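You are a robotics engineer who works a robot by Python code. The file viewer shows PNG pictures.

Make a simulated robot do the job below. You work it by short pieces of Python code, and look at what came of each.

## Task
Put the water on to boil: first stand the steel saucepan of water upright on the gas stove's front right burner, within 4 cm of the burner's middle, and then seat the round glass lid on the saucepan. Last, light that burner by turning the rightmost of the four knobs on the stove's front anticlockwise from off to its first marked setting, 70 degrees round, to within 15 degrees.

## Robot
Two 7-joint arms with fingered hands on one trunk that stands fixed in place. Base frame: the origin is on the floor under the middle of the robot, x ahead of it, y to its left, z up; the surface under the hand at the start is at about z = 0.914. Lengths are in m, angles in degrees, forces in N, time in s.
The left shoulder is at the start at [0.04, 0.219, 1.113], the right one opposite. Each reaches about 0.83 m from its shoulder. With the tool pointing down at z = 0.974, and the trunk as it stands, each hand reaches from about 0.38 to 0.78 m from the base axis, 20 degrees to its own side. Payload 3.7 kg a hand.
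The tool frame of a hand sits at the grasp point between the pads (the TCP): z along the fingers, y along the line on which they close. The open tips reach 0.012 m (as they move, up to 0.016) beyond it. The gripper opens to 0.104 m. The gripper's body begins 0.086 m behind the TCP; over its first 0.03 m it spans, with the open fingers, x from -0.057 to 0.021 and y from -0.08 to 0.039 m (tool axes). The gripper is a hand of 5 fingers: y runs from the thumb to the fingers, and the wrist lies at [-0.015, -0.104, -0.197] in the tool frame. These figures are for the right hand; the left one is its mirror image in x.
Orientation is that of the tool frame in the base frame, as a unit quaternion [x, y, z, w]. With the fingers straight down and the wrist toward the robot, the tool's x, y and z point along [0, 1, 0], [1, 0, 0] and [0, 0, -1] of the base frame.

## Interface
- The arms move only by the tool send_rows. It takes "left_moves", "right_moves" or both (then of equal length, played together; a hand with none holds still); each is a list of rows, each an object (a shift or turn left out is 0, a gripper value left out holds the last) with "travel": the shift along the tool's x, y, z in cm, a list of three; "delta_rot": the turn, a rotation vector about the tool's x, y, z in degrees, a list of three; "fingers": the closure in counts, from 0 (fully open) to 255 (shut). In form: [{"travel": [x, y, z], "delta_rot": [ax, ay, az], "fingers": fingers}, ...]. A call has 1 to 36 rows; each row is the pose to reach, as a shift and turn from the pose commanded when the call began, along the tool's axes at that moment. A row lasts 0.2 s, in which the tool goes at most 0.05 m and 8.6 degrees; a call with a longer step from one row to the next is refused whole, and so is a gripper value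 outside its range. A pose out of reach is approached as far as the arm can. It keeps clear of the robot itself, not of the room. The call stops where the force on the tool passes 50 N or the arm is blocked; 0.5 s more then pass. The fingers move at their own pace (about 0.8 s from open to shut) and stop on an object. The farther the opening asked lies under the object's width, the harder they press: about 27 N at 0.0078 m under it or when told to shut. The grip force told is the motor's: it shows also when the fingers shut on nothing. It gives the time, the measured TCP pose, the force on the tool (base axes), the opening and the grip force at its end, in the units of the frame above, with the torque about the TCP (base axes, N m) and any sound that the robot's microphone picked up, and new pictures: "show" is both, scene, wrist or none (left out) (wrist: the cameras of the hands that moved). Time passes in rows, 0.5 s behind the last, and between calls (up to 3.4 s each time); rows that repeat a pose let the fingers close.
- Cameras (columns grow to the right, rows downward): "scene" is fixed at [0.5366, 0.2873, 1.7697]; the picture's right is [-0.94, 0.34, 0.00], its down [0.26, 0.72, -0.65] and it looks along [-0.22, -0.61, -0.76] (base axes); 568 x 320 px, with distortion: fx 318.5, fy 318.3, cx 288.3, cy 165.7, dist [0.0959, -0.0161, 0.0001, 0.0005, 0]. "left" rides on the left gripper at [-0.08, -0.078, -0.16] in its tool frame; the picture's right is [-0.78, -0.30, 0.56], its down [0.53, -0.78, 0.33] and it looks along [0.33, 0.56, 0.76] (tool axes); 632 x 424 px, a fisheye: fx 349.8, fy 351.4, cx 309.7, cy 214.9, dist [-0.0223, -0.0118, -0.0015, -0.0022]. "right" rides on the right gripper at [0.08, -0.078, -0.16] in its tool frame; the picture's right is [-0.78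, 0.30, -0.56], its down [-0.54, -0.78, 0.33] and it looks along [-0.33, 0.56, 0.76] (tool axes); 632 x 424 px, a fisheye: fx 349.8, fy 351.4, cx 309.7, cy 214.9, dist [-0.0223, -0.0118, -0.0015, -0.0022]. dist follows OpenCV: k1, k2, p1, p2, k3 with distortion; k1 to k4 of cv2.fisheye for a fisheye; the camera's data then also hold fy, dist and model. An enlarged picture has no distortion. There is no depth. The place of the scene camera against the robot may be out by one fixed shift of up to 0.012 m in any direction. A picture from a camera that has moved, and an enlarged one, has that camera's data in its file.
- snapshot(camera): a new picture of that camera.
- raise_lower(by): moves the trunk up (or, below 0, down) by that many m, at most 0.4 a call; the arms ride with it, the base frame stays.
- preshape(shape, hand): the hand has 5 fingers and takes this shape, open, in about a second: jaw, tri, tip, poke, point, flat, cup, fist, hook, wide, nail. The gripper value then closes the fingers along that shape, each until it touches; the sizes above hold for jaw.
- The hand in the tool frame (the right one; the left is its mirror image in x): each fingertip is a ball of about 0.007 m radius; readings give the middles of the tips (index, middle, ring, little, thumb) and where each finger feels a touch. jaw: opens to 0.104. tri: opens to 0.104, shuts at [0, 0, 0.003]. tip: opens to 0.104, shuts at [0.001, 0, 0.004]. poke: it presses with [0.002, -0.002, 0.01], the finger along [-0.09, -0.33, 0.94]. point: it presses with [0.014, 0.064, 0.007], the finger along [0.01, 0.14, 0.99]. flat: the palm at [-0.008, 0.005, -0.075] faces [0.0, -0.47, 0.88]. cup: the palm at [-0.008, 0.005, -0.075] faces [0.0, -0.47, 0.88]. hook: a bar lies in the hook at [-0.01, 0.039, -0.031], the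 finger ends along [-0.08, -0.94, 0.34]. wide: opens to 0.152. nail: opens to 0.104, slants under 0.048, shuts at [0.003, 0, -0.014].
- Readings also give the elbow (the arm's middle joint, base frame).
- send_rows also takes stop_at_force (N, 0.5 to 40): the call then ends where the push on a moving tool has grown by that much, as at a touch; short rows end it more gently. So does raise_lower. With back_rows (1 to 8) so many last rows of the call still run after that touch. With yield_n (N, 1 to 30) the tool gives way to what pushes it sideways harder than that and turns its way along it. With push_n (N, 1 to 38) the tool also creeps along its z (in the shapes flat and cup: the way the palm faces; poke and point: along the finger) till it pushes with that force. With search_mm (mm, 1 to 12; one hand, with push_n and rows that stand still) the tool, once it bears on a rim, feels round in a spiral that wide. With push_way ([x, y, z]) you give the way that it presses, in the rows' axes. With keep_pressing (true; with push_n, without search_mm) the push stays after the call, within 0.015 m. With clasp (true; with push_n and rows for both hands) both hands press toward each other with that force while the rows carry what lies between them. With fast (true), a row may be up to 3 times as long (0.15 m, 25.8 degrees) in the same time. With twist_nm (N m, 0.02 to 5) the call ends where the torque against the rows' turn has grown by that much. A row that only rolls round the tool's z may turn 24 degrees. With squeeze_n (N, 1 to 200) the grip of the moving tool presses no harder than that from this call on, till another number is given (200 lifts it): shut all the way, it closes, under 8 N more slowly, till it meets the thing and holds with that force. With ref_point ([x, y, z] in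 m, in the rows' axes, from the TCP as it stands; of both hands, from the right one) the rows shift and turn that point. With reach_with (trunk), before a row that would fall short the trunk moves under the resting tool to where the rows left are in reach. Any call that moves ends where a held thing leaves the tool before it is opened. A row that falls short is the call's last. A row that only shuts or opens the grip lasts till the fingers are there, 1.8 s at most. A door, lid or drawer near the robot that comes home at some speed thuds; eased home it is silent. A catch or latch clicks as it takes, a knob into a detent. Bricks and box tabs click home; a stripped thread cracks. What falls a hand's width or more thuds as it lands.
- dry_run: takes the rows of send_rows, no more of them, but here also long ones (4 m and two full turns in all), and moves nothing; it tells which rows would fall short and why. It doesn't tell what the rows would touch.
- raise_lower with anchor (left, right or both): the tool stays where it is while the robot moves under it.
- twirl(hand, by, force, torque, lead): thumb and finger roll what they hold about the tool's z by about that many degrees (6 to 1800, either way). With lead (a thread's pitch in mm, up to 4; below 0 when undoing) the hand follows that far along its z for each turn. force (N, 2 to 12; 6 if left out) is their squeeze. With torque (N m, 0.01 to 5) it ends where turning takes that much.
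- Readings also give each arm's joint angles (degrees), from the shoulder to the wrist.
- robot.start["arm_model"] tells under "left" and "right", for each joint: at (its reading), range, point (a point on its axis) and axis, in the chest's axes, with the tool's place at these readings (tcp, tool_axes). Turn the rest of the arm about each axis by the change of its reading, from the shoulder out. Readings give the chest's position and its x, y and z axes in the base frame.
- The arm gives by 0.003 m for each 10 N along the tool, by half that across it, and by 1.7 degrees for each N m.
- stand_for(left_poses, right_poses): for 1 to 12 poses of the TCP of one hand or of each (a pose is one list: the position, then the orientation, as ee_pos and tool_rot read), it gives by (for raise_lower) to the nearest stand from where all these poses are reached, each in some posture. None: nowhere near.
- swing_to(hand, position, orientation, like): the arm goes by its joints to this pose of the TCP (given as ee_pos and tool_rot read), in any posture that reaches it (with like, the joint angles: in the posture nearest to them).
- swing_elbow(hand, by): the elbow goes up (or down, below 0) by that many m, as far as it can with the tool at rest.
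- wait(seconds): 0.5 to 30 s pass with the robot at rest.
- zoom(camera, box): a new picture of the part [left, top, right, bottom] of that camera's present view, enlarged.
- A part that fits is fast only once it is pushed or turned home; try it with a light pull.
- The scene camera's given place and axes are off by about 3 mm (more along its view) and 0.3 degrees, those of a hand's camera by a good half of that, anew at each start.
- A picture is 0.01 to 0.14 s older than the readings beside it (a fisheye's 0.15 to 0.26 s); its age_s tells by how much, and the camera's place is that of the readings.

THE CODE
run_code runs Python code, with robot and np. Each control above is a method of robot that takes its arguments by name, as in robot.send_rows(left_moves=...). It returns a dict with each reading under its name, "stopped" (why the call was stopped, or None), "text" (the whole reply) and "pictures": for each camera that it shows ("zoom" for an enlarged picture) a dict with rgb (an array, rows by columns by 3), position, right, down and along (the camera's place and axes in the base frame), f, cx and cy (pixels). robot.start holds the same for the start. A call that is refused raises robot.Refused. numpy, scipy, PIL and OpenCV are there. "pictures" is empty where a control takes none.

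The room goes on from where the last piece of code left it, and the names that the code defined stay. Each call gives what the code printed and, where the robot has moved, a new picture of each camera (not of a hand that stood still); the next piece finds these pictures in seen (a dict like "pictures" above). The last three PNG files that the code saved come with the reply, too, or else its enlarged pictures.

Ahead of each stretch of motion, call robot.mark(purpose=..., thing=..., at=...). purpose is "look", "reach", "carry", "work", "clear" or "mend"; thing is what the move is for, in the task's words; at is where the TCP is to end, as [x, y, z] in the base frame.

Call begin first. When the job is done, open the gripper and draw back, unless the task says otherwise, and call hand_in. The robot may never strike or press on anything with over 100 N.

Request:
begin()

```text
The code runs in /workdir/runs/start0.
time_s: 0.0
left_ee_pos: [0.4218, -0.0582, 1.1355]
left_tool_rot: [0.707, 0.707, 0.0, 0.0]
left_contact_force: [0.1, -1.2, -0.5]
left_wrist_torque: [-0.01, -0.03, 0.0]
left_finger_gap: 0.1039
left_grasp_force: 0.1
left_shape: jaw
left_fingertips: [[-0.0058, 0.0578, 0.0028], [0.0113, 0.0591, 0.0036], [0.0278, 0.0601, 0.0004], [0.0434, 0.0573, -0.0183], [-0.0001, -0.0589, 0.0018]]
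left_joint angles: [106.1, 4.2, -64.4, 95.8, 69.7, -114.4, 82.4]
left_elbow: [0.3461, 0.2237, 1.2102]
right_ee_pos: [0.3139, -0.4201, 1.2287]
right_tool_rot: [0.708, 0.707, 0.001, -0.002]
right_contact_force: [0.3, 0.1, 0.8]
right_wrist_torque: [-0.01, 0.01, 0.04]
right_finger_gap: 0.1035
right_grasp_force: 0.0
right_shape: jaw
right_fingertips: [[0.0061, 0.0572, 0.0035], [-0.0121, 0.0586, 0.0045], [-0.0274, 0.0591, 0.0001], [-0.0431, 0.0569, -0.0193], [0.0005, -0.0589, 0.0018]]
right_joint angles: [28.3, 114.9, 16.6, 102.0, 115.4, -91.3, 17.8]
right_elbow: [-0.0069, -0.5059, 1.2416]
trunk travel left (down, up): [-0.35, 0.121]
chest position: [0.0006, -0.0024, 1.1125]
chest axes: [[1.0, 0.0, -0.0007], [0.0, 1.0, 0.0022], [0.0007, -0.0022, 1.0]]
at 0 s; pictures: scene, right, left
```

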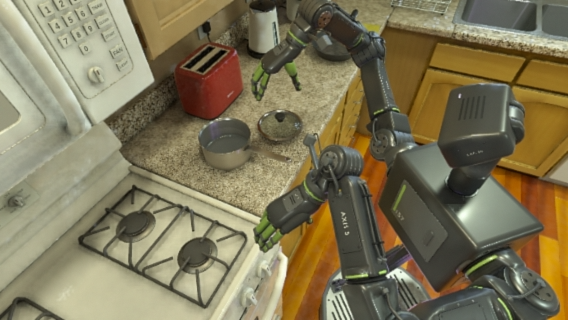

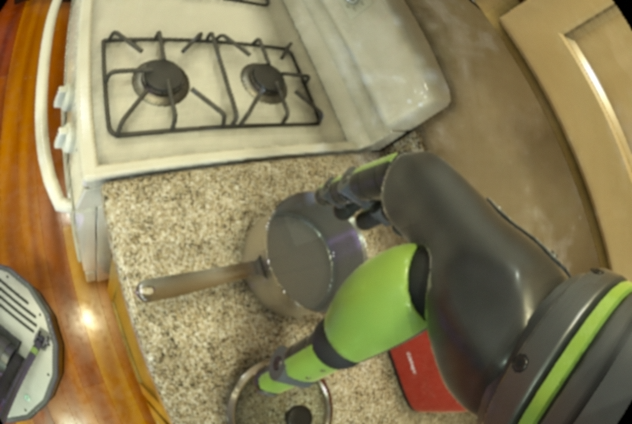

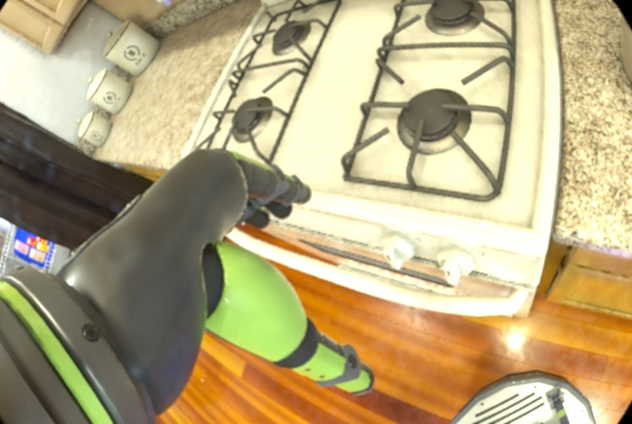

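```python
import numpy as np, cv2
from PIL import Image
st=robot.start
print(st.keys())
for k,v in st['pictures'].items():
    print(k,{a:b for a,b in v.items() if a!='rgb'})
print(st['arm_model'])
z1=robot.zoom(camera='scene',box=[180,90,320,190])
print(z1['text']); print({a:b for a,b in z1['pictures']['zoom'].items() if a!='rgb'}, z1['pictures']['zoom']['rgb'].shape)
z2=robot.zoom(camera='scene',box=[140,200,310,320])
z3=robot.zoom(camera='right',box=[110,170,400,424])
```

```text
dict_keys(['stopped', 'text', 'time_s', 'left_ee_pos', 'left_tool_rot', 'left_contact_force', 'left_wrist_torque', 'left_finger_gap', 'left_grasp_force', 'left_shape', 'left_fingertips', 'left_joint angles', 'left_elbow', 'right_ee_pos', 'right_tool_rot', 'right_contact_force', 'right_wrist_torque', 'right_finger_gap', 'right_grasp_force', 'right_shape', 'right_fingertips', 'right_joint angles', 'right_elbow', 'trunk travel left (down, up)', 'chest position', 'chest axes', 'pictures', 'arm_model'])
scene {'position': array([0.5366, 0.2873, 1.7697]), 'right': array([-0.9417,  0.3364,  0.    ]), 'down': array([ 0.2563,  0.7175, -0.6476]), 'along': array([-0.2179, -0.6099, -0.762 ]), 'f': 318.5, 'cx': 288.3, 'cy': 165.7, 'fy': 318.3, 'dist': array([ 0.0959, -0.0161,  0.0001,  0.0005,  0.    ]), 'model': 'radial', 'age_s': 0.113}
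right {'position': array([ 0.2363, -0.3399,  1.3892]), 'right': array([ 0.2974, -0.7775,  0.554 ]), 'down': array([-0.7774, -0.534 , -0.3322]), 'along': array([ 0.5541, -0.332 , -0.7634]), 'f': 349.8, 'cx': 309.7, 'cy': 214.9, 'fy': 351.4, 'dist': array([-0.0223, -0.0118, -0.0015, -0.0022]), 'model': 'fisheye', 'age_s': 0.224}
left {'position': array([ 0.3443, -0.1393,  1.2965]), 'right': array([-0.2967, -0.7759, -0.5566]), 'down': array([-0.7765,  0.5353, -0.3325]), 'along': array([ 0.556 ,  0.3335, -0.7613]), 'f': 349.8, 'cx': 309.7, 'cy': 214.9, 'fy': 351.4, 'dist': array([-0.0223, -0.0118, -0.0015, -0.0022]), 'model': 'fisheye', 'age_s': 0.184}
{'left': {'at': [106.1, 4.19, -64.38, 95.75, 69.71, -114.41, 82.39], 'range': [[-66.0, 170.0], [-23.0, 147.0], [-147.0, 147.0], [2.0, 144.0], [-164.0, 164.0], [-115.0, 115.0], [-172.0, 172.0]], 'point': [[0.0392, 0.1531, 0.0003], [0.0392, 0.2216, 0.0001], [0.1304, 0.2286, 0.0265], [0.3419, 0.227, 0.0967], [0.3466, 0.1422, 0.1411], [0.3162, -0.0372, 0.2219], [0.3493, -0.0374, 0.178]], 'axis': [[0.0, -1.0, 0.0022], [-0.278, 0.0021, 0.9606], [-0.958, -0.0737, -0.2771], [0.281, -0.4331, -0.8564], [0.1526, 0.9012, -0.4056], [-0.7912, -0.1345, -0.5965], [-0.6023, 0.0027, 0.7983]], 'slides': [False, False, False, False, False, False, False], 'tcp': [0.4208, -0.0529, 0.0248], 'tool_axes': [[-0.0001, 1.0, -0.0035], [1.0, 0.0001, 0.0006], [0.0006, -0.0035, -1.0]]}, 'right': {'at': [28.29, 114.91, 16.65, 102.04, 115.45, -91.31, 17.85], 'range': [[-66.0, 170.0], [-23.0, 147.0], [-147.0, 147.0], [2.0, 144.0], [-164.0, 164.0], [-115.0, 115.0], [-172.0, 172.0]], 'point': [[0.0392, -0.1482, 0.0009], [0.0392, -0.2167, 0.0011], [0.0202, -0.3029, 0.0366], [-0.0098, -0.5017, 0.133], [0.0592, -0.49, 0.1984], [0.2077, -0.4286, 0.316], [0.2408, -0.4288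, 0.2721]], 'axis': [[0.0, -1.0, 0.0022], [-0.8802, -0.001, -0.4746], [-0.1999, -0.9062, 0.3727], [-0.6646, 0.4048, 0.628], [0.7458, 0.3084, 0.5904], [0.2447, -0.9512, 0.1879], [0.6024, -0.0027, -0.7982]], 'slides': [False, False, False, False, False, False, False], 'tcp': [0.3123, -0.4143, 0.1187], 'tool_axes': [[0.0, 1.0, -0.0034], [1.0, 0.0, 0.0007], [0.0007, -0.0034, -1.0]]}}
3.20 times; it has an f, cx and cy of its own
{'position': array([0.5366, 0.2873, 1.7697]), 'right': array([-0.9417,  0.3364,  0.    ]), 'down': array([ 0.2563,  0.7175, -0.6476]), 'along': array([-0.2179, -0.6099, -0.762 ]), 'f': 1020.5, 'cx': 404.9, 'cy': 241.2, 'age_s': 0.113} (319, 568, 3)
at 0 s; pictures: 002_zoom.png, 003_zoom.png, 004_zoom.png
```

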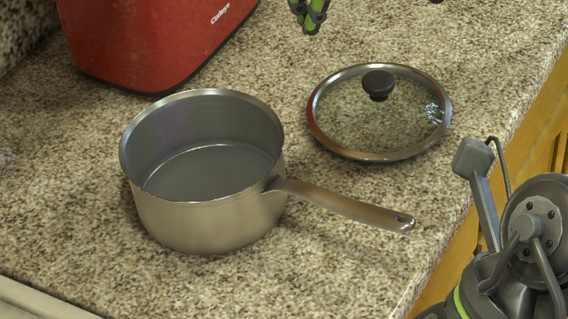

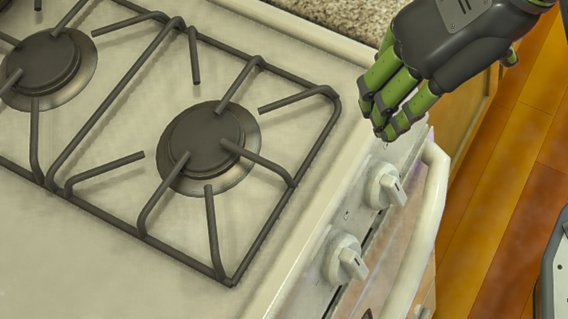

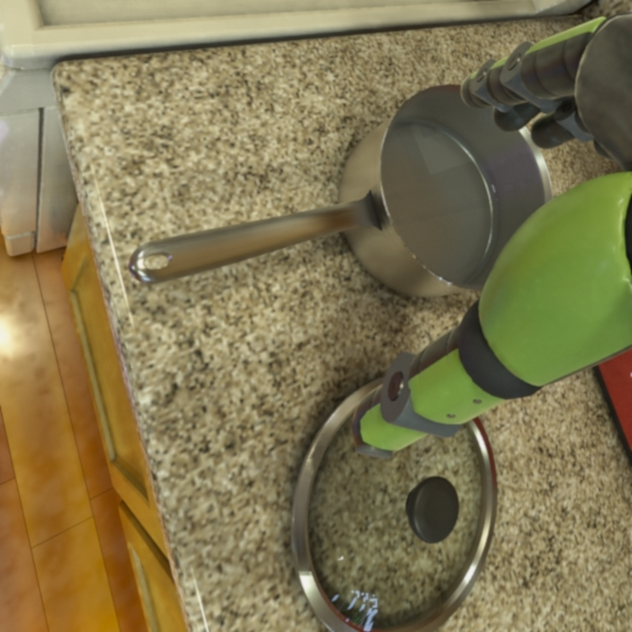

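```python
def ray(p,u,v):
    if 'model' in p and p.get('model')=='fisheye':
        K=np.array([[p['f'],0,p['cx']],[0,p['fy'],p['cy']],[0,0,1]])
        x,y=cv2.fisheye.undistortPoints(np.array([[[u,v]]],float),K,np.array(p['dist']))[0,0]
    elif 'dist' in p:
        K=np.array([[p['f'],0,p['cx']],[0,p['fy'],p['cy']],[0,0,1]])
        x,y=cv2.undistortPoints(np.array([[[u,v]]],float),K,np.array(p['dist']))[0,0]
    else:
        x,y=(u-p['cx'])/p['f'],(v-p['cy'])/p['f']
    d=p['along']+x*p['right']+y*p['down']
    return np.array(p['position']),d/np.linalg.norm(d)
def onz(p,u,v,z):
    o,d=ray(p,u,v); return o+d*(z-o[2])/d[2]
def proj(p,X):
    X=np.atleast_2d(X)-p['position']
    c=np.stack([X@p['right'],X@p['down'],X@p['along']],1)
    if p.get('model')=='fisheye':
        K=np.array([[p['f'],0,p['cx']],[0,p['fy'],p['cy']],[0,0,1]])
        return cv2.fisheye.projectPoints(c[None],np.zeros(3),np.zeros(3),K,np.array(p['dist']))[0][0]
    elif 'dist' in p:
        K=np.array([[p['f'],0,p['cx']],[0,p['fy'],p['cy']],[0,0,1]])
        return cv2.projectPoints(c,np.zeros(3),np.zeros(3),K,np.array(p['dist']))[0][:,0]
    return np.stack([p['cx']+p['f']*c[:,0]/c[:,2],p['cy']+p['f']*c[:,1]/c[:,2]],1)
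def tri(*obs):
    A=np.zeros((3,3));b=np.zeros(3);rs=[]
    for p,u,v in obs:
        o,d=ray(p,u,v);M=np.eye(3)-np.outer(d,d);A+=M;b+=M@o;rs.append((o,M))
    X=np.linalg.solve(A,b)
    return X.round(4),[round(float(np.linalg.norm(M@(X-o))),4) for o,M in rs]
def zm(cam,box):
    return robot.zoom(camera=cam,box=box)['pictures']['zoom']
def save(p,name,s=1,pts=None,grid=None):
    im=p['rgb'].copy()
    im=cv2.resize(im,None,fx=s,fy=s,interpolation=cv2.INTER_CUBIC)
    if pts is not None:
        for (u,v) in proj(p,np.array(pts)):
            cv2.circle(im,(int(round((u+.5)*s-.5)),int(round((v+.5)*s-.5))),1,(255,0,255),-1)
    if grid:
        for u in range(0,p['rgb'].shape[1],grid):
            cv2.line(im,(u*s,0),(u*s,6),(255,255,0),1);cv2.putText(im,str(u),(u*s,18),0,0.35,(255,255,0))
        for v in range(0,p['rgb'].shape[0],grid):
            cv2.line(im,(0,v*s),(6,v*s),(255,255,0),1);cv2.putText(im,str(v),(8,v*s+4),0,0.35,(255,255,0))
    Image.fromarray(im).save(name)
Z1=z1['pictures']['zoom'];Z2=z2['pictures']['zoom'];Z3=z3['pictures']['zoom']
S0=st['pictures']['scene'];R0=st['pictures']['right'];L0=st['pictures']['left']
print('handle hole',tri((Z1,402,220),(Z3,156,262)))
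print('lid knob',tri((Z1,378,79),(Z3,434,510)))
print('handle root',tri((Z1,275,182),(Z3,372,208)))
ZL=zm('left',[330,60,530,230])
ZR=zm('right',[40,20,240,170])
ZK=zm('left',[370,210,500,310])
```

```text
handle hole (array([ 0.31  , -0.3609,  0.9958]), [0.0019, 0.0019])
lid knob (array([ 0.2464, -0.629 ,  0.9479]), [0.0024, 0.0024])
handle root (array([ 0.4159, -0.4755,  0.9791]), [0.0046, 0.0046])
at 0 s; pictures: 005_zoom.png, 006_zoom.png, 007_zoom.png
```

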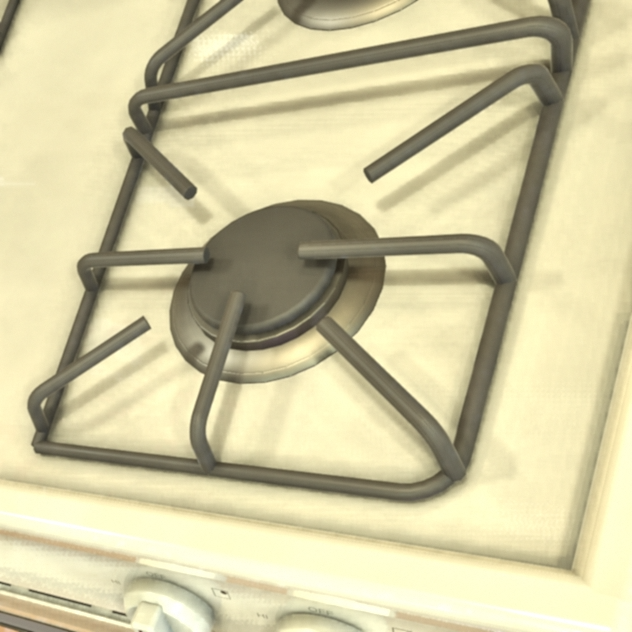

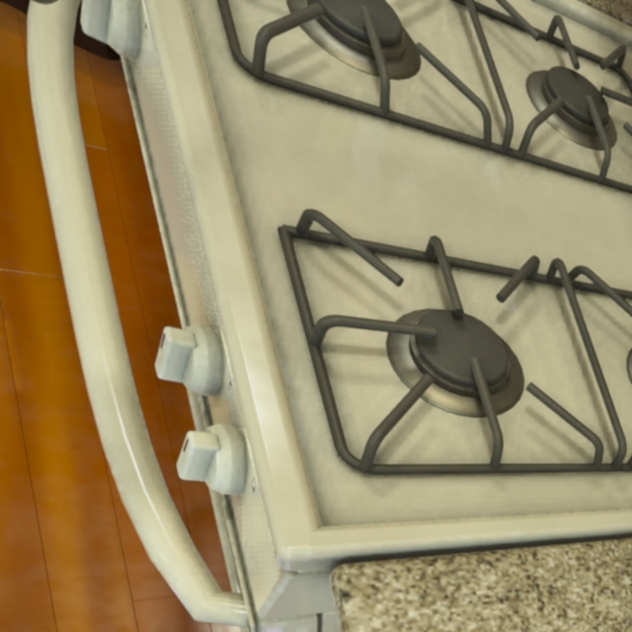

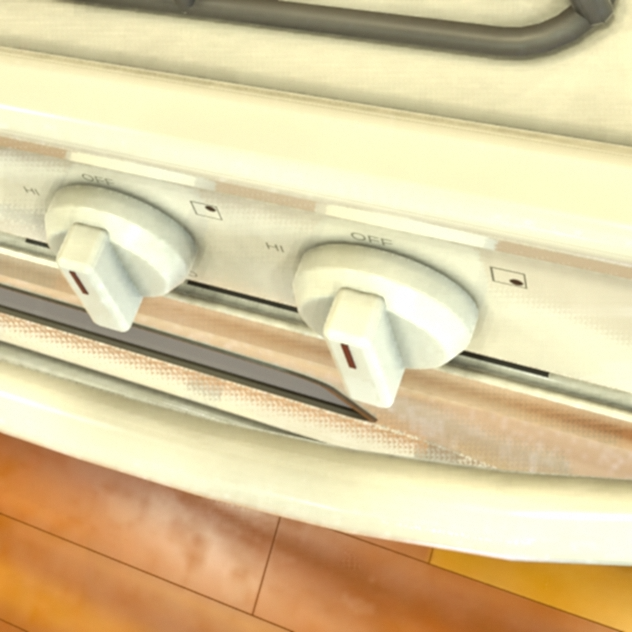

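```python
print('counter edge', [onz(Z3,*q,0.914).round(3) for q in [(58,70),(110,260),(200,620),(300,40),(560,15)]])
print('cap centre',tri((ZL,266,268),(ZR,460,346),(Z2,207,139)))
print('front finger tip',tri((ZL,236,296),(ZR,434,333),(Z2,222,142)))
print('right finger tip',tri((ZL,303,249),(ZR,476,363),(Z2,218,111)))
print('left finger tip',tri((ZL,206,256),(ZR,457,313),(Z2,188,154)))
print('FR diag tip',tri((ZL,324,323),(ZR,428,379),(Z2,260,110)))
print('FL diag tip',tri((ZL,146,323),(ZR,400,281),(Z2,208,187)))
print('BR diag tip',tri((ZL,370,176),(ZR,531,387),(Z2,197,82)))
print('BL diag tip',tri((ZL,191,192),(ZR,501,297),(Z2,142,154)))
print('FL corner',tri((ZL,38,447),(ZR,283,231),(Z2,231,284)))
ZKs=zm('scene',[235,255,290,310])
ZKr=zm('right',[40,115,90,165])
ZPs=zm('scene',[190,110,295,175])
```

```text
counter edge [array([ 0.417, -0.235,  0.914]), array([ 0.316, -0.34 ,  0.914]), array([ 0.148, -0.506,  0.914]), array([ 0.559, -0.368,  0.914]), array([ 0.831, -0.637,  0.914])]
cap centre (array([ 0.6456, -0.1886,  0.917 ]), [0.0073, 0.0028, 0.0063])
front finger tip (array([ 0.6304, -0.1709,  0.9299]), [0.0045, 0.001, 0.005])
right finger tip (array([ 0.6287, -0.2078,  0.9315]), [0.0045, 0.0018, 0.0061])
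left finger tip (array([ 0.6657, -0.1709,  0.9283]), [0.0052, 0.0011, 0.0052])
FR diag tip (array([ 0.5858, -0.1931,  0.9316]), [0.0047, 0.0014, 0.0052])
FL diag tip (array([ 0.6521, -0.1273,  0.9304]), [0.0041, 0.0023, 0.0051])
BR diag tip (array([ 0.6439, -0.2511,  0.9302]), [0.0042, 0.0025, 0.006])
BL diag tip (array([ 0.7096, -0.1852,  0.931 ]), [0.0044, 0.0021, 0.0051])
FL corner (array([ 0.6501, -0.036 ,  0.8989]), [0.0032, 0.0015, 0.0028])
at 0 s; pictures: 008_zoom.png, 009_zoom.png, 010_zoom.png
```

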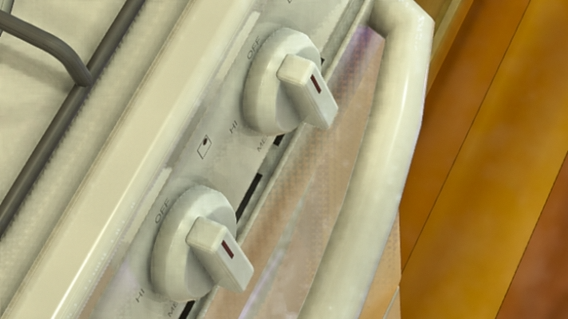

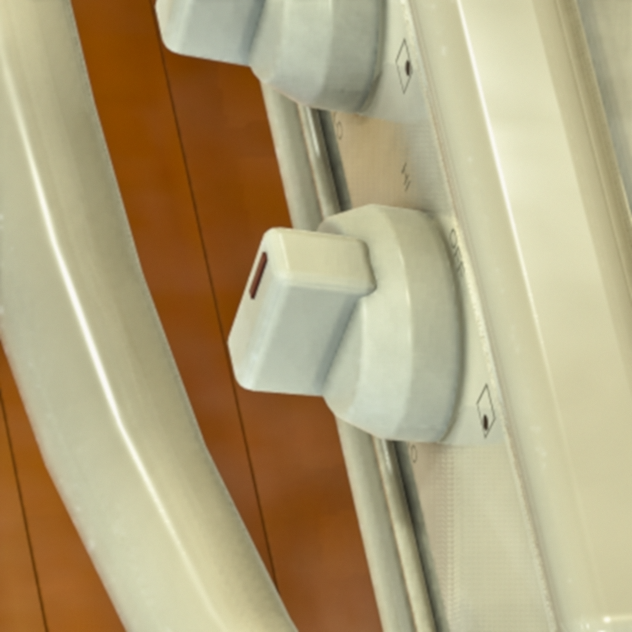

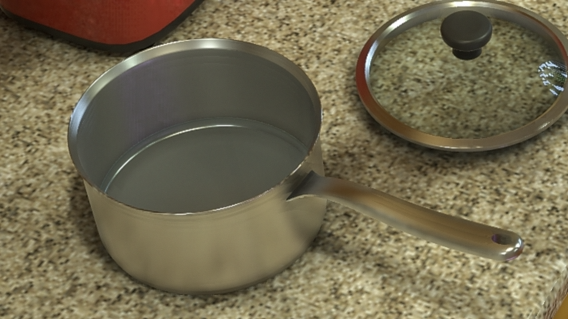

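```python
from scipy.optimize import least_squares
pts=[[(ZL,266,268),(ZR,460,346),(Z2,207,139)],[(ZL,236,296),(ZR,434,333),(Z2,222,142)],[(ZL,303,249),(ZR,476,363),(Z2,218,111)],
[(ZL,206,256),(ZR,457,313),(Z2,188,154)],[(ZL,324,323),(ZR,428,379),(Z2,260,110)],[(ZL,146,323),(ZR,400,281),(Z2,208,187)],
[(ZL,370,176),(ZR,531,387),(Z2,197,82)],[(ZL,191,192),(ZR,501,297),(Z2,142,154)],[(ZL,38,447),(ZR,283,231),(Z2,231,284)],
[(ZK,348,356),(ZKr,258,275),(ZKs,316,84)],[(ZK,516,283),(ZKr,486,421),(ZKs,290,0)][:2]+[None],[(ZK,210,209),(ZKr,408,68),(ZKs,206,141)],[(ZK,371,240),(ZKr,456,250),(ZKs,255,47)]]
for p in pts:
    X,r=tri(p[0],p[1]); 
    s=''
    if p[2]:
        o,d=ray(*p[2]); e=(np.eye(3)-np.outer(d,d))@(X-o); s=e.round(4)
    print(X,r,s)
```

```text
[ 0.6306 -0.1929  0.9375] [0.0001, 0.0001] [-0.0114 -0.0179  0.0084]
[ 0.6249 -0.1739  0.9391] [0.0008, 0.0008] [-0.0025 -0.0101  0.0052]
[ 0.6252 -0.2104  0.939 ] [0.0005, 0.0005] [-0.0001 -0.0098  0.0057]
[ 0.6569 -0.1743  0.9403] [0.0009, 0.0009] [-0.0054 -0.0122  0.0058]
[ 0.5807 -0.1958  0.9415] [0.0007, 0.0007] [-0.0024 -0.0104  0.0058]
[ 0.645  -0.1315  0.9411] [0.0004, 0.0004] [-0.0036 -0.0118  0.0053]
[ 0.6394 -0.253   0.9384] [0.0003, 0.0003] [-0.0016 -0.0098  0.006 ]
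[ 0.7007 -0.1882  0.942 ] [0.0004, 0.0004] [-0.0054 -0.0115  0.0053]
[ 0.641  -0.0423  0.9115] [0.0001, 0.0001] [-0.0063 -0.0121  0.0036]
[ 0.4616 -0.0995  0.87  ] [0.0003, 0.0003] [-0.0044 -0.0133  0.0058]
[ 0.4578 -0.1485  0.8723] [0.0, 0.0] 
[ 0.5201 -0.0874  0.8753] [0.0001, 0.0001] [-0.004  -0.0128  0.0052]
[ 0.4852 -0.123   0.8803] [0.0, 0.0] [-0.0041 -0.0131  0.006 ]
at 0 s; pictures: none, as the robot has not moved
```

```python
SH=np.array([-0.004,-0.012,0.0055])
def fixs(p):
    q=dict(p);q['position']=np.array(p['position'])+SH;return q
Z1f,Z2f,ZKsf,ZPsf,S0f=[fixs(p) for p in (Z1,Z2,ZKs,ZPs,S0)]
ZHr=zm('right',[130,215,280,335])
ZPr=zm('right',[235,180,375,325])
ZLr=zm('right',[220,340,340,424])
ZHs=fixs(zm('scene',[238,135,295,170]))
ZLs=fixs(zm('scene',[252,103,310,146]))
save(ZHr,'a.png',1,grid=50);save(ZPr,'b.png',1,grid=50);save(ZHs,'c.png',2,grid=50)
```

```text
at 0 s; pictures: a.png, b.png, c.png
```

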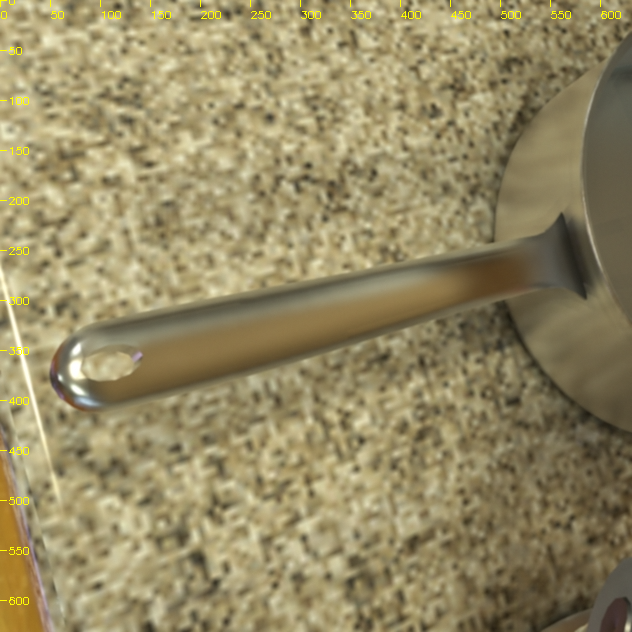

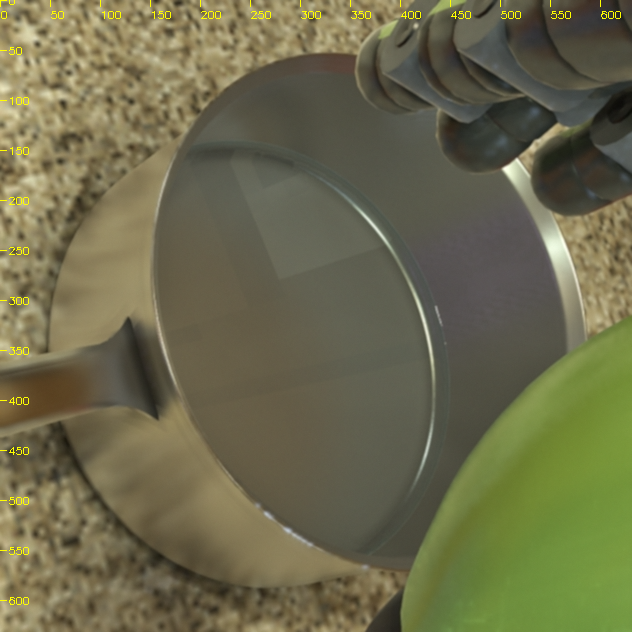

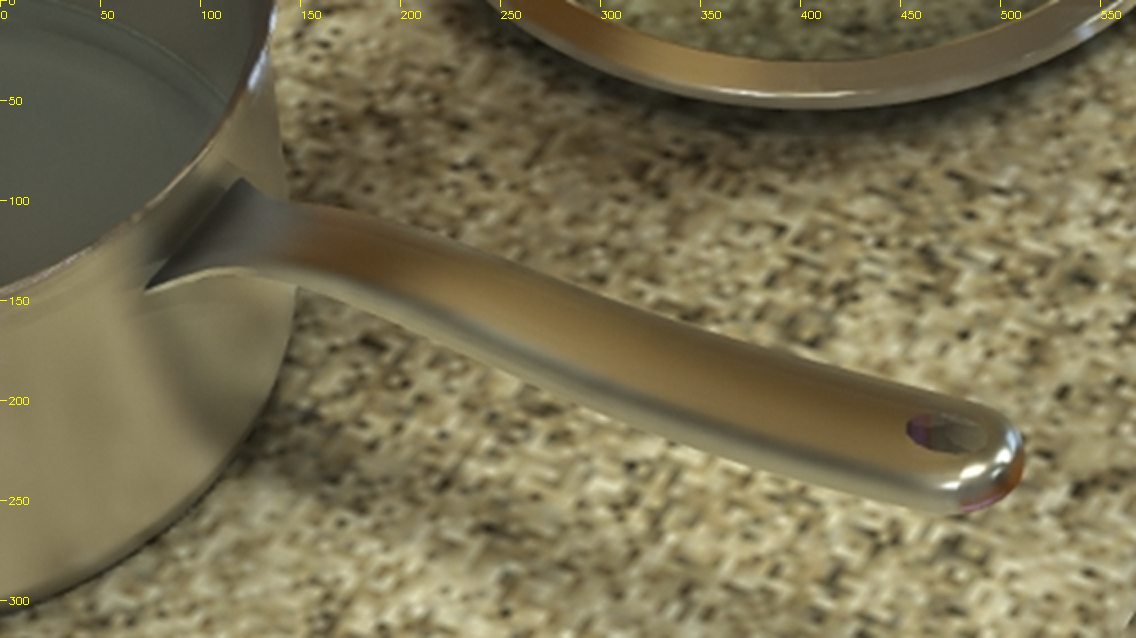

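```python
def fitcircle(obs,x0,fixz=None):
    def res(x):
        z=x[2] if fixz is None else fixz
        r=[]
        for p,uv in obs:
            for u,v in uv:
                P=onz(p,u,v,z); r.append(np.hypot(P[0]-x[0],P[1]-x[1])-x[3])
        return np.array(r)
    s=least_squares(res,x0); return s.x.round(4),np.abs(s.fun).max().round(4)
rim_r=[(340,53),(250,77),(200,118),(165,180),(151,260),(158,340),(190,420),(250,500),(310,547),(400,571),(518,160),(560,230),(582,300)]
rim_s=[(68,140),(80,97),(120,62),(200,39),(260,46),(305,74),(322,115),(305,165),(260,199),(180,215),(120,205),(82,178)]
print('rim',fitcircle([(ZPr,rim_r),(ZPsf,rim_s)],[0.47,-0.53,1.0,0.09]))
print('root L',tri((ZHr,561,213),(ZHs,73,145)),'root R',tri((ZHr,586,298),(ZHs,121,89)))
print('hole',tri((ZHr,110,363),(ZHs,473,216)),'hole near',tri((ZHr,143,355),(ZHs,453,213)))
print('tip',tri((ZHr,51,375),(ZHs,510,238)))
save(ZLr,'a.png',1,grid=50);save(ZLs,'b.png',2,grid=50)
```

```text
rim (array([ 0.4726, -0.542 ,  1.009 ,  0.0884]), np.float64(0.0024))
root L (array([ 0.4284, -0.4687,  0.9871]), [0.0003, 0.0003]) root R (array([ 0.4042, -0.4905,  0.9874]), [0.0004, 0.0004])
hole (array([ 0.3086, -0.3609,  1.0161]), [0.0001, 0.0001]) hole near (array([ 0.3143, -0.367 ,  1.0135]), [0.0003, 0.0003])
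tip (array([ 0.2996, -0.3497,  1.0132]), [0.0006, 0.0006])
at 0 s; pictures: a.png, b.png
```

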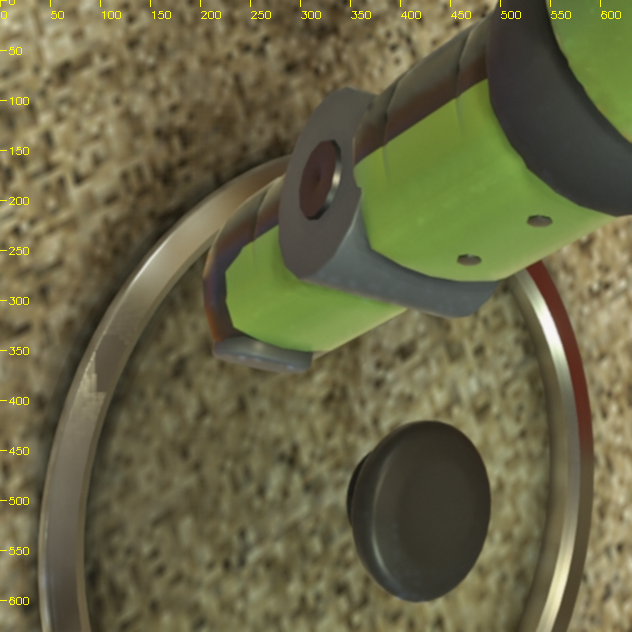

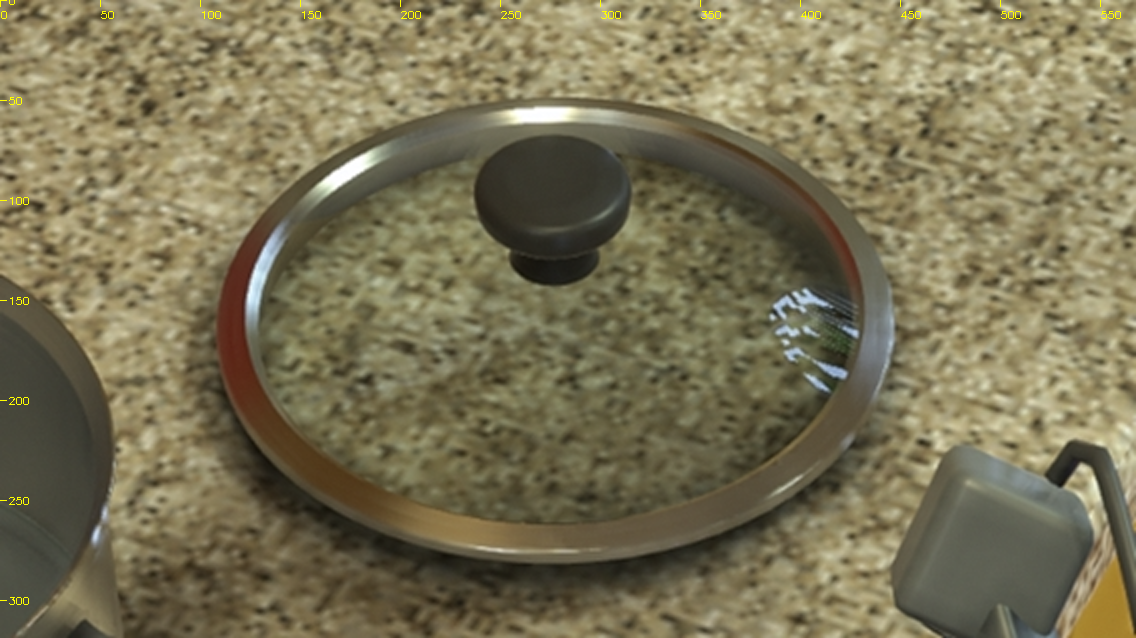

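```python
lid_r=[(288,156),(200,203),(130,280),(80,370),(50,460),(39,550),(43,630),(545,262),(580,350),(594,450),(588,550),(566,630)]
lid_s=[(109,165),(125,115),(175,72),(275,49),(360,62),(420,105),(447,165),(430,220),(370,265),(280,281),(190,266),(130,222)]
print('lid',fitcircle([(ZLr,lid_r),(ZLs,lid_s)],[0.25,-0.63,0.93,0.09]))
kn_r=[(430,421),(470,440),(490,500),(470,570),(420,601),(375,580),(353,520),(370,455)]
kn_s=[(237,97),(250,75),(277,67),(305,76),(316,97),(303,120),(277,128),(248,119)]
print('knob',fitcircle([(ZLr,kn_r),(ZLs,kn_s)],[0.25,-0.63,0.96,0.02]))
print('knob top',tri((ZLr,432,508),(ZLs,277,91)))
for v in (131,143): print(onz(ZLs,277,v,0.945))
print(onz(ZLs,255,130,0.945),onz(ZLs,300,130,0.945))
# handle centre line, in vertical plane through pan centre and hole
pc=np.array([0.4726,-0.542]);h=np.array([0.3086,-0.3609]);hd=(h-pc)/np.linalg.norm(h-pc);print(hd,np.degrees(np.arctan2(hd[1],hd[0])),np.linalg.norm(h-pc))
hn=np.array([hd[1],-hd[0],0])
def onplane(p,u,v,P0,n):
    o,d=ray(p,u,v);return o+d*((P0-o)@n)/(d@n)
P0=np.array([*pc,0])
for (u,v1,v2) in [(135,100,135),(150,101,143),(175,106,153),(200,113,164),(250,131,187),(300,149,208),(350,165,226),(400,179,240),(450,192,253)]:
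    P=onplane(ZHs,u,(v1+v2)/2,P0,hn);a=onplane(ZHs,u,v1,P0,hn);b=onplane(ZHs,u,v2,P0,hn)
    print('s %.3f z %.4f'%((P[:2]-pc)@hd,P[2]),'up %.4f lo %.4f'%(a[2],b[2]))
for (u,v1,v2) in [(100,324,411),(200,300,388),(300,279,358),(400,260,326),(500,241,297),(535,237,289)]:
    zz={100:1.012,200:1.010,300:1.008,400:1.005,500:.999,535:.995}[u]
    a=onz(ZHr,u,v1,zz);b=onz(ZHr,u,v2,zz)
    print('s %.3f'%(((a+b)[:2]/2-pc)@hd),'edges %.4f %.4f'%((a-P0)@hn,(b-P0)@hn))
```

```text
lid (array([ 0.2475, -0.6195,  0.9217,  0.0908]), np.float64(0.0025))
knob (array([ 0.2478, -0.6183,  0.966 ,  0.0217]), np.float64(0.0023))
knob top (array([ 0.2483, -0.6163,  0.9724]), [0.001, 0.001])
[ 0.24818025 -0.61576338  0.945     ]
[ 0.25115616 -0.60697204  0.945     ]
[ 0.25873253 -0.62035848  0.945     ] [ 0.23663838 -0.61246587  0.945     ]
[-0.67124549  0.74123511] 132.16326529528638 0.2443219392522907
s 0.102 z 0.9953 up 1.0052 lo 0.9853
s 0.109 z 0.9962 up 1.0080 lo 0.9843
s 0.120 z 0.9977 up 1.0108 lo 0.9844
s 0.130 z 0.9983 up 1.0125 lo 0.9839
s 0.152 z 0.9982 up 1.0136 lo 0.9824
s 0.173 z 0.9986 up 1.0147 lo 0.9821
s 0.194 z 1.0004 up 1.0169 lo 0.9835
s 0.215 z 1.0038 up 1.0201 lo 0.9870
s 0.235 z 1.0077 up 1.0238 lo 0.9911
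s 0.246 edges 0.0115 -0.0114
s 0.220 edges 0.0120 -0.0124
s 0.191 edges 0.0116 -0.0115
s 0.158 edges 0.0107 -0.0098
s 0.119 edges 0.0100 -0.0086
s 0.104 edges 0.0090 -0.0088
at 0 s; pictures: none, as the robot has not moved
```

```python
ZK2=zm('left',[425,235,490,300])
save(ZK2,'a.png',1,grid=50);save(ZKr,'b.png',1,grid=50);save(ZKsf,'c.png',2,grid=50)
```

```text
at 0 s; pictures: a.png, b.png, c.png
```

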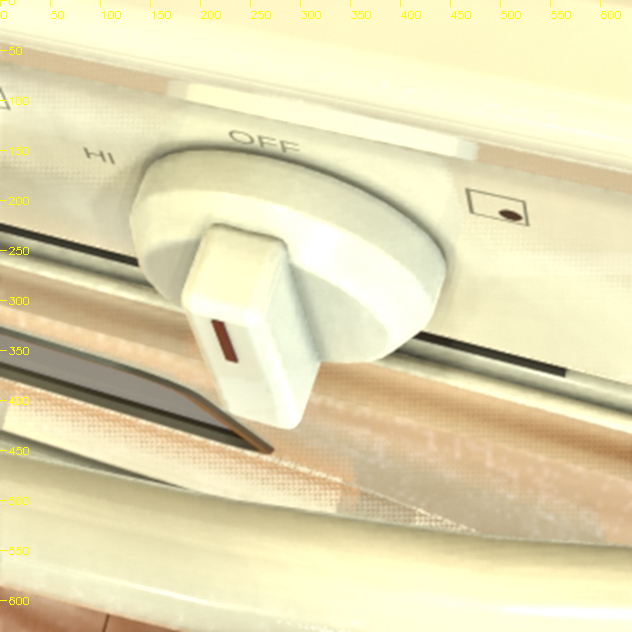

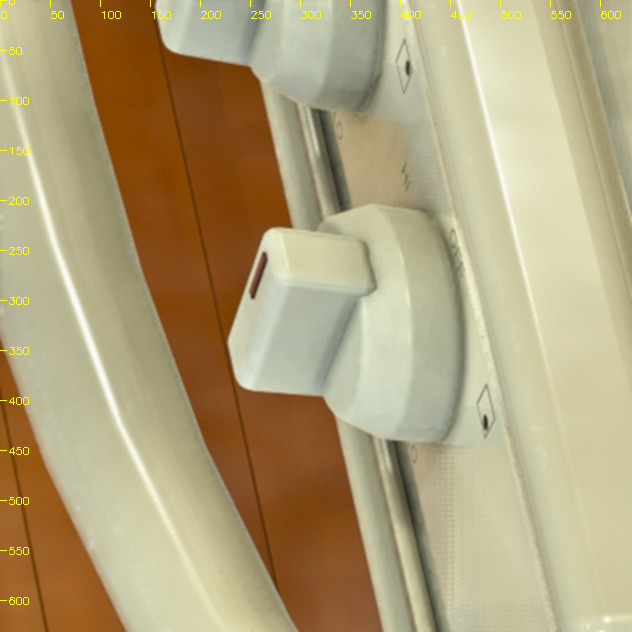

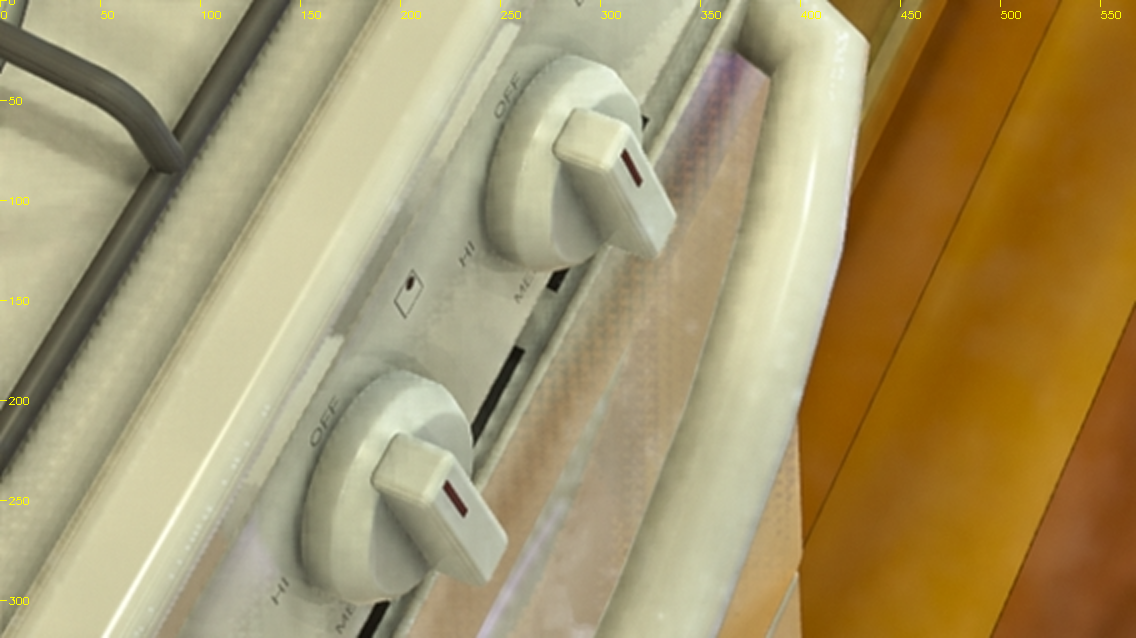

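```python
ein=np.array([1,-1,0])/2**.5; el=np.array([1,1,0])/2**.5; ez=np.array([0,0,1.])
def K(X): X=np.array(X);return np.array([X@ein,X@el,X[2]]).round(4)
def unK(a): return a[0]*ein+a[1]*el+a[2]*ez
C={'mark top':[(217,321),(264,253),(312,75)],'mark bot':[(231,361),(252,298),(320,93)],
'F TL':[(186,303),(269,231),(301,85)],'F TR':[(260,318),(281,281),(316,64)],'F BR':[(294,427),(241,385),(338,108)],'F BL':[(232,417),(229,343),(327,129)],
'B TL':[(209,226),(362,240),(277,75)],'B TR':[(285,240),(374,290),(288,54)],'OFF':[(264,142),(456,250),(255,47)],'HI':[(99,157),(406,177),(233,126)]}
for k,v in C.items():
    X,r=tri((ZK2,*v[0]),(ZKr,*v[1]),(ZKsf,*v[2]));print(k,X,K(X),r)
X,r=tri((ZK2,511,215),(ZKr,486,421));print('icon',K(X),r)
X,r=tri((ZK,210,209),(ZKr,408,68),(ZKsf,205,141));print('icon2',K(X),r)
X,r=tri((ZK,79,283),(ZKsf,228,249));print('mark2',K(X),r)
X,r=tri((ZK,98,180),(ZKsf,163,210));print('OFF2',K(X),r)
X,r=tri((ZK,193,274),(ZKr,339,128));print('LO2',K(X),r)
X,r=tri((ZK2,566,373),(ZKr,420,520));print('slot',K(X),r)
print('burner',K([0.641,-0.192,0.943]),'pan',K([0.4726,-0.542,1.009]),'lid',K([0.2478,-0.618,0.97]))
for q in [(58,70),(110,260),(200,620),(300,40)]:print(K(onz(Z3,*q,0.914)))
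for a,b in [((38,447),(283,231)),((455,472),(365,468)),((548,90),(598,463)),((128,135),(535,262))]:
    X,r=tri((ZL,*a),(ZR,*b));print(K(X),r)
```

```text
mark top [ 0.4632 -0.1004  0.877 ] [0.3985 0.2565 0.877 ] [0.0006, 0.0003, 0.0004]
mark bot [ 0.4608 -0.0975  0.8595] [0.3948 0.2569 0.8595] [0.0005, 0.0003, 0.0002]
F TL [ 0.469  -0.0975  0.8759] [0.4006 0.2627 0.8759] [0.0005, 0.0007, 0.0005]
F TR [ 0.4601 -0.106   0.876 ] [0.4003 0.2504 0.876 ] [0.0013, 0.0004, 0.001]
F BR [ 0.4526 -0.0979  0.8334] [0.3893 0.2508 0.8334] [0.0009, 0.0005, 0.0004]
F BL [ 0.4602 -0.0896  0.832 ] [0.3888 0.2621 0.832 ] [0.0008, 0.0006, 0.0006]
B TL [ 0.4791 -0.1076  0.8734] [0.4149 0.2627 0.8734] [0.0003, 0.0, 0.0003]
B TR [ 0.4709 -0.1164  0.8728] [0.4153 0.2507 0.8728] [0.0008, 0.0004, 0.0004]
OFF [ 0.4856 -0.1227  0.8791] [0.4301 0.2566 0.8791] [0.0005, 0.0003, 0.0005]
HI [ 0.5053 -0.0963  0.8581] [0.4254 0.2892 0.8581] [0.0002, 0.0002, 0.0002]
icon [0.4287 0.2186 0.8727] [0.0002, 0.0002]
icon2 [0.4296 0.3063 0.8745] [0.0002, 0.0001, 0.0001]
mark2 [0.3968 0.3438 0.8677] [0.0001, 0.0001]
OFF2 [0.4303 0.3438 0.8777] [0.0001, 0.0001]
LO2 [0.4159 0.3234 0.827 ] [0.0001, 0.0001]
slot [0.4125 0.2106 0.842 ] [0.0018, 0.0018]
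burner [0.589  0.3175 0.943 ] pan [ 0.7174 -0.0491  1.009 ] lid [ 0.6122 -0.2618  0.97  ]
[0.4614 0.1284 0.914 ]
[ 0.4634 -0.0172  0.914 ]
[ 0.4623 -0.2531  0.914 ]
[0.6558 0.1348 0.914 ]
[0.4832 0.4233 0.9115] [0.0001, 0.0001]
[0.495  0.2103 0.9138] [0.0002, 0.0002]
[0.6837 0.2122 0.9181] [0.0015, 0.0015]
[0.6789 0.4207 0.9338] [0.001, 0.001]
at 0 s; pictures: none, as the robot has not moved
```

```python
w_r=[(190,152),(250,149),(330,187),(390,250),(430,340),(432,430),(405,500),(360,550)]
w_s=[(106,190),(130,162),(160,142),(230,124),(270,131),(300,148)]
print('inner line',fitcircle([(ZPr,w_r),(ZPsf,w_s)],[0.47,-0.54,0.95,0.08]))
def res(x):
    return [np.hypot(*(onz(p,u,v,x[0])[:2]-pc))-x[1] for p,uv in [(ZPr,w_r),(ZPsf,w_s)] for u,v in uv]
print(least_squares(res,[0.95,0.08]).x)
b_r=[(50,330),(62,420),(110,510),(190,570),(280,587),(70,250),(120,182)]
b_s=[(105,245),(140,283),(200,296),(260,283),(310,243)]
print('base',fitcircle([(ZPr,b_r),(ZPsf,b_s)],[0.47,-0.54,0.92,0.08]))
A=fixs(zm('scene',[240,15,330,110]));B=fixs(zm('scene',[245,160,345,260]))
save(A,'a.png',2);save(B,'b.png',2)
```

```text
inner line (array([ 0.4712, -0.5403,  0.9273,  0.0825]), np.float64(0.0021))
[0.9253469  0.08256912]
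base (array([ 0.4732, -0.543 ,  0.9185,  0.083 ]), np.float64(0.0012))
at 0 s; pictures: a.png, b.png
```

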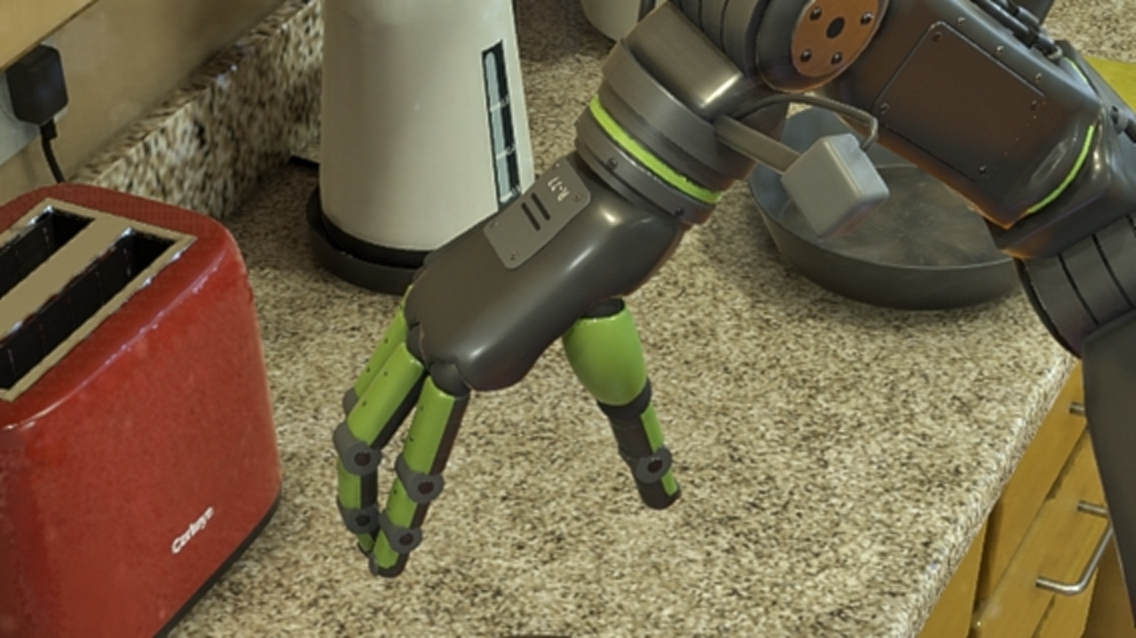

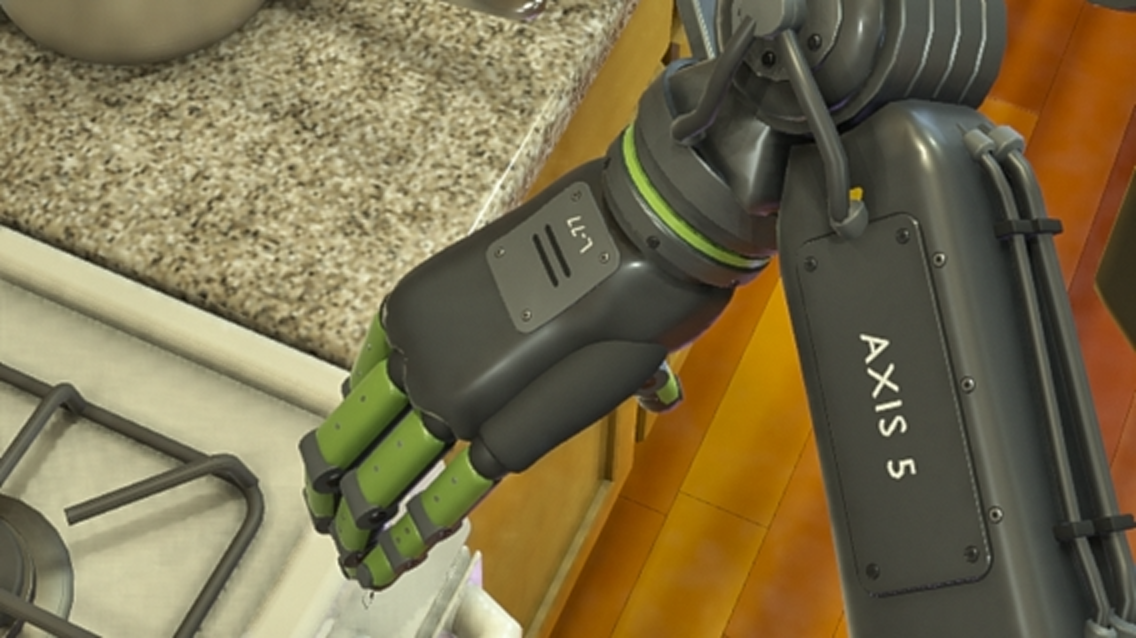

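```python
from scipy.spatial.transform import Rotation as Rot, Slerp
Rr=Rot.from_quat(st['right_tool_rot']).as_matrix();pr=np.array(st['right_ee_pos'])
for n,(u,v),x in [('MCP',(450,375),0.012),('PIP',(425,487),0.016),('DIP',(403,540),0.014),('tip',(388,566),0.006),('thumb tip',(660,495),0.0),('thumb IP',(654,465),0.008),('palm edge',(520,378),0.012),('palm2',(560,335),0.012),('thumb base',(595,305),0.0),('flange',(655,160),0.025)]:
    P=onplane(A,u/2,v/2,pr+Rr[:,0]*x,Rr[:,0]);print(n,(Rr.T@(P-pr)).round(3))
Zin=fixs(zm('scene',[197,115,255,160]))
for nm,p in (('a.png',Zin),('b.png',ZPr)):
    im=p['rgb'].astype(float);im=np.clip((im-50)*3.0,0,255).astype(np.uint8)
    q=dict(p);q['rgb']=im;save(q,nm,2 if nm=='a.png' else 1,grid=50)
```

```text
MCP [ 0.012  0.029 -0.082]
PIP [ 0.016  0.043 -0.039]
DIP [ 0.014  0.053 -0.015]
tip [0.006 0.058 0.002]
thumb tip [-0.    -0.06   0.001]
thumb IP [ 0.008 -0.054 -0.02 ]
palm edge [ 0.012  0.002 -0.075]
palm2 [ 0.012 -0.014 -0.09 ]
thumb base [-0.    -0.032 -0.091]
flange [ 0.025 -0.045 -0.159]
at 0 s; pictures: a.png, b.png
```

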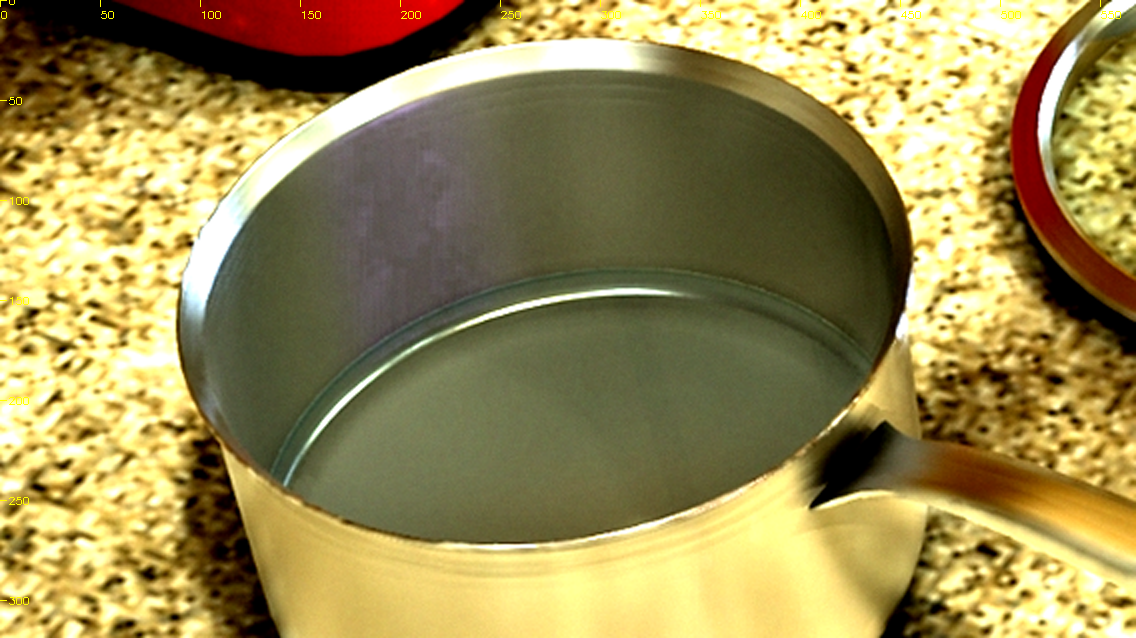

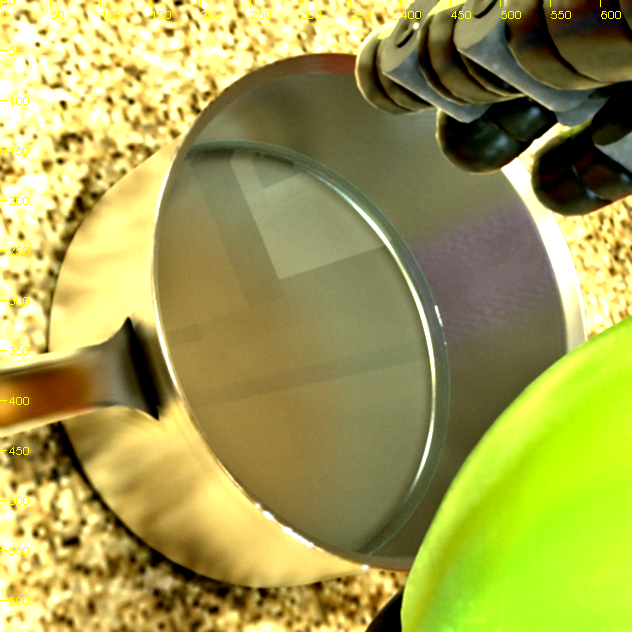

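```python
sil=[(ZR,[(28,60),(40,200),(75,360),(120,500),(170,590),(72,60),(88,200),(120,350),(165,480),(205,570)]),
(ZKr,[(75,40),(125,220),(190,420),(270,600),(5,340),(60,490),(120,620)]),
(ZK,[(10,345),(150,392),(300,435),(450,468),(600,478),(10,440),(150,485),(300,522),(450,552),(600,563)]),
(ZKsf,[(383,60),(367,130),(342,210),(300,310),(430,60),(420,130),(399,210),(360,310)])]
def hcurve(x):
    l=np.linspace(0.15,0.75,600)
    return np.array([unK([x[0]+x[1]*(q-0.5)**2+x[4]*(q-0.5)**4,q,x[2]]) for q in l])
def res(x):
    c=hcurve(x);r=[]
    for p,uv in sil:
        for u,v in uv:
            o,d=ray(p,u,v);w=c-o;dist=np.linalg.norm(w-np.outer(w@d,d),axis=1).min();r.append(dist-x[3])
    return r
s=least_squares(res,[0.34,0.3,0.78,0.015,0]);print(s.x,np.abs(s.fun).max());HX=s.x
for q in (0.2,0.2565,0.32,0.4):print(q,HX[0]+HX[1]*(q-0.5)**2+HX[4]*(q-0.5)**4)
print('microwave corner',K(onplane(S0f,153,82,el*0.135,el)))
print('toaster',[K(onz(S0f,*q,0.914)) for q in [(207,121),(243,92),(183,112)]])
for a,b in [((378,68),(0,0))]:pass
save(fixs(zm('scene',[0,0,284,160])),'a.png',2,grid=50)
```

```text
[0.35429041 0.05624019 0.78198215 0.01399165 2.15074778] 0.007114348709462953
0.2 0.37677308929926373
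0.2565 0.365186128764537
0.32 0.3583703660479444
0.4 0.35506789148030604
microwave corner [0.732  0.135  1.3309]
toaster [array([ 0.8891, -0.1632,  0.914 ]), array([ 0.8561, -0.3885,  0.914 ]), array([ 1.0072, -0.1665,  0.914 ])]
at 0 s; pictures: a.png
```

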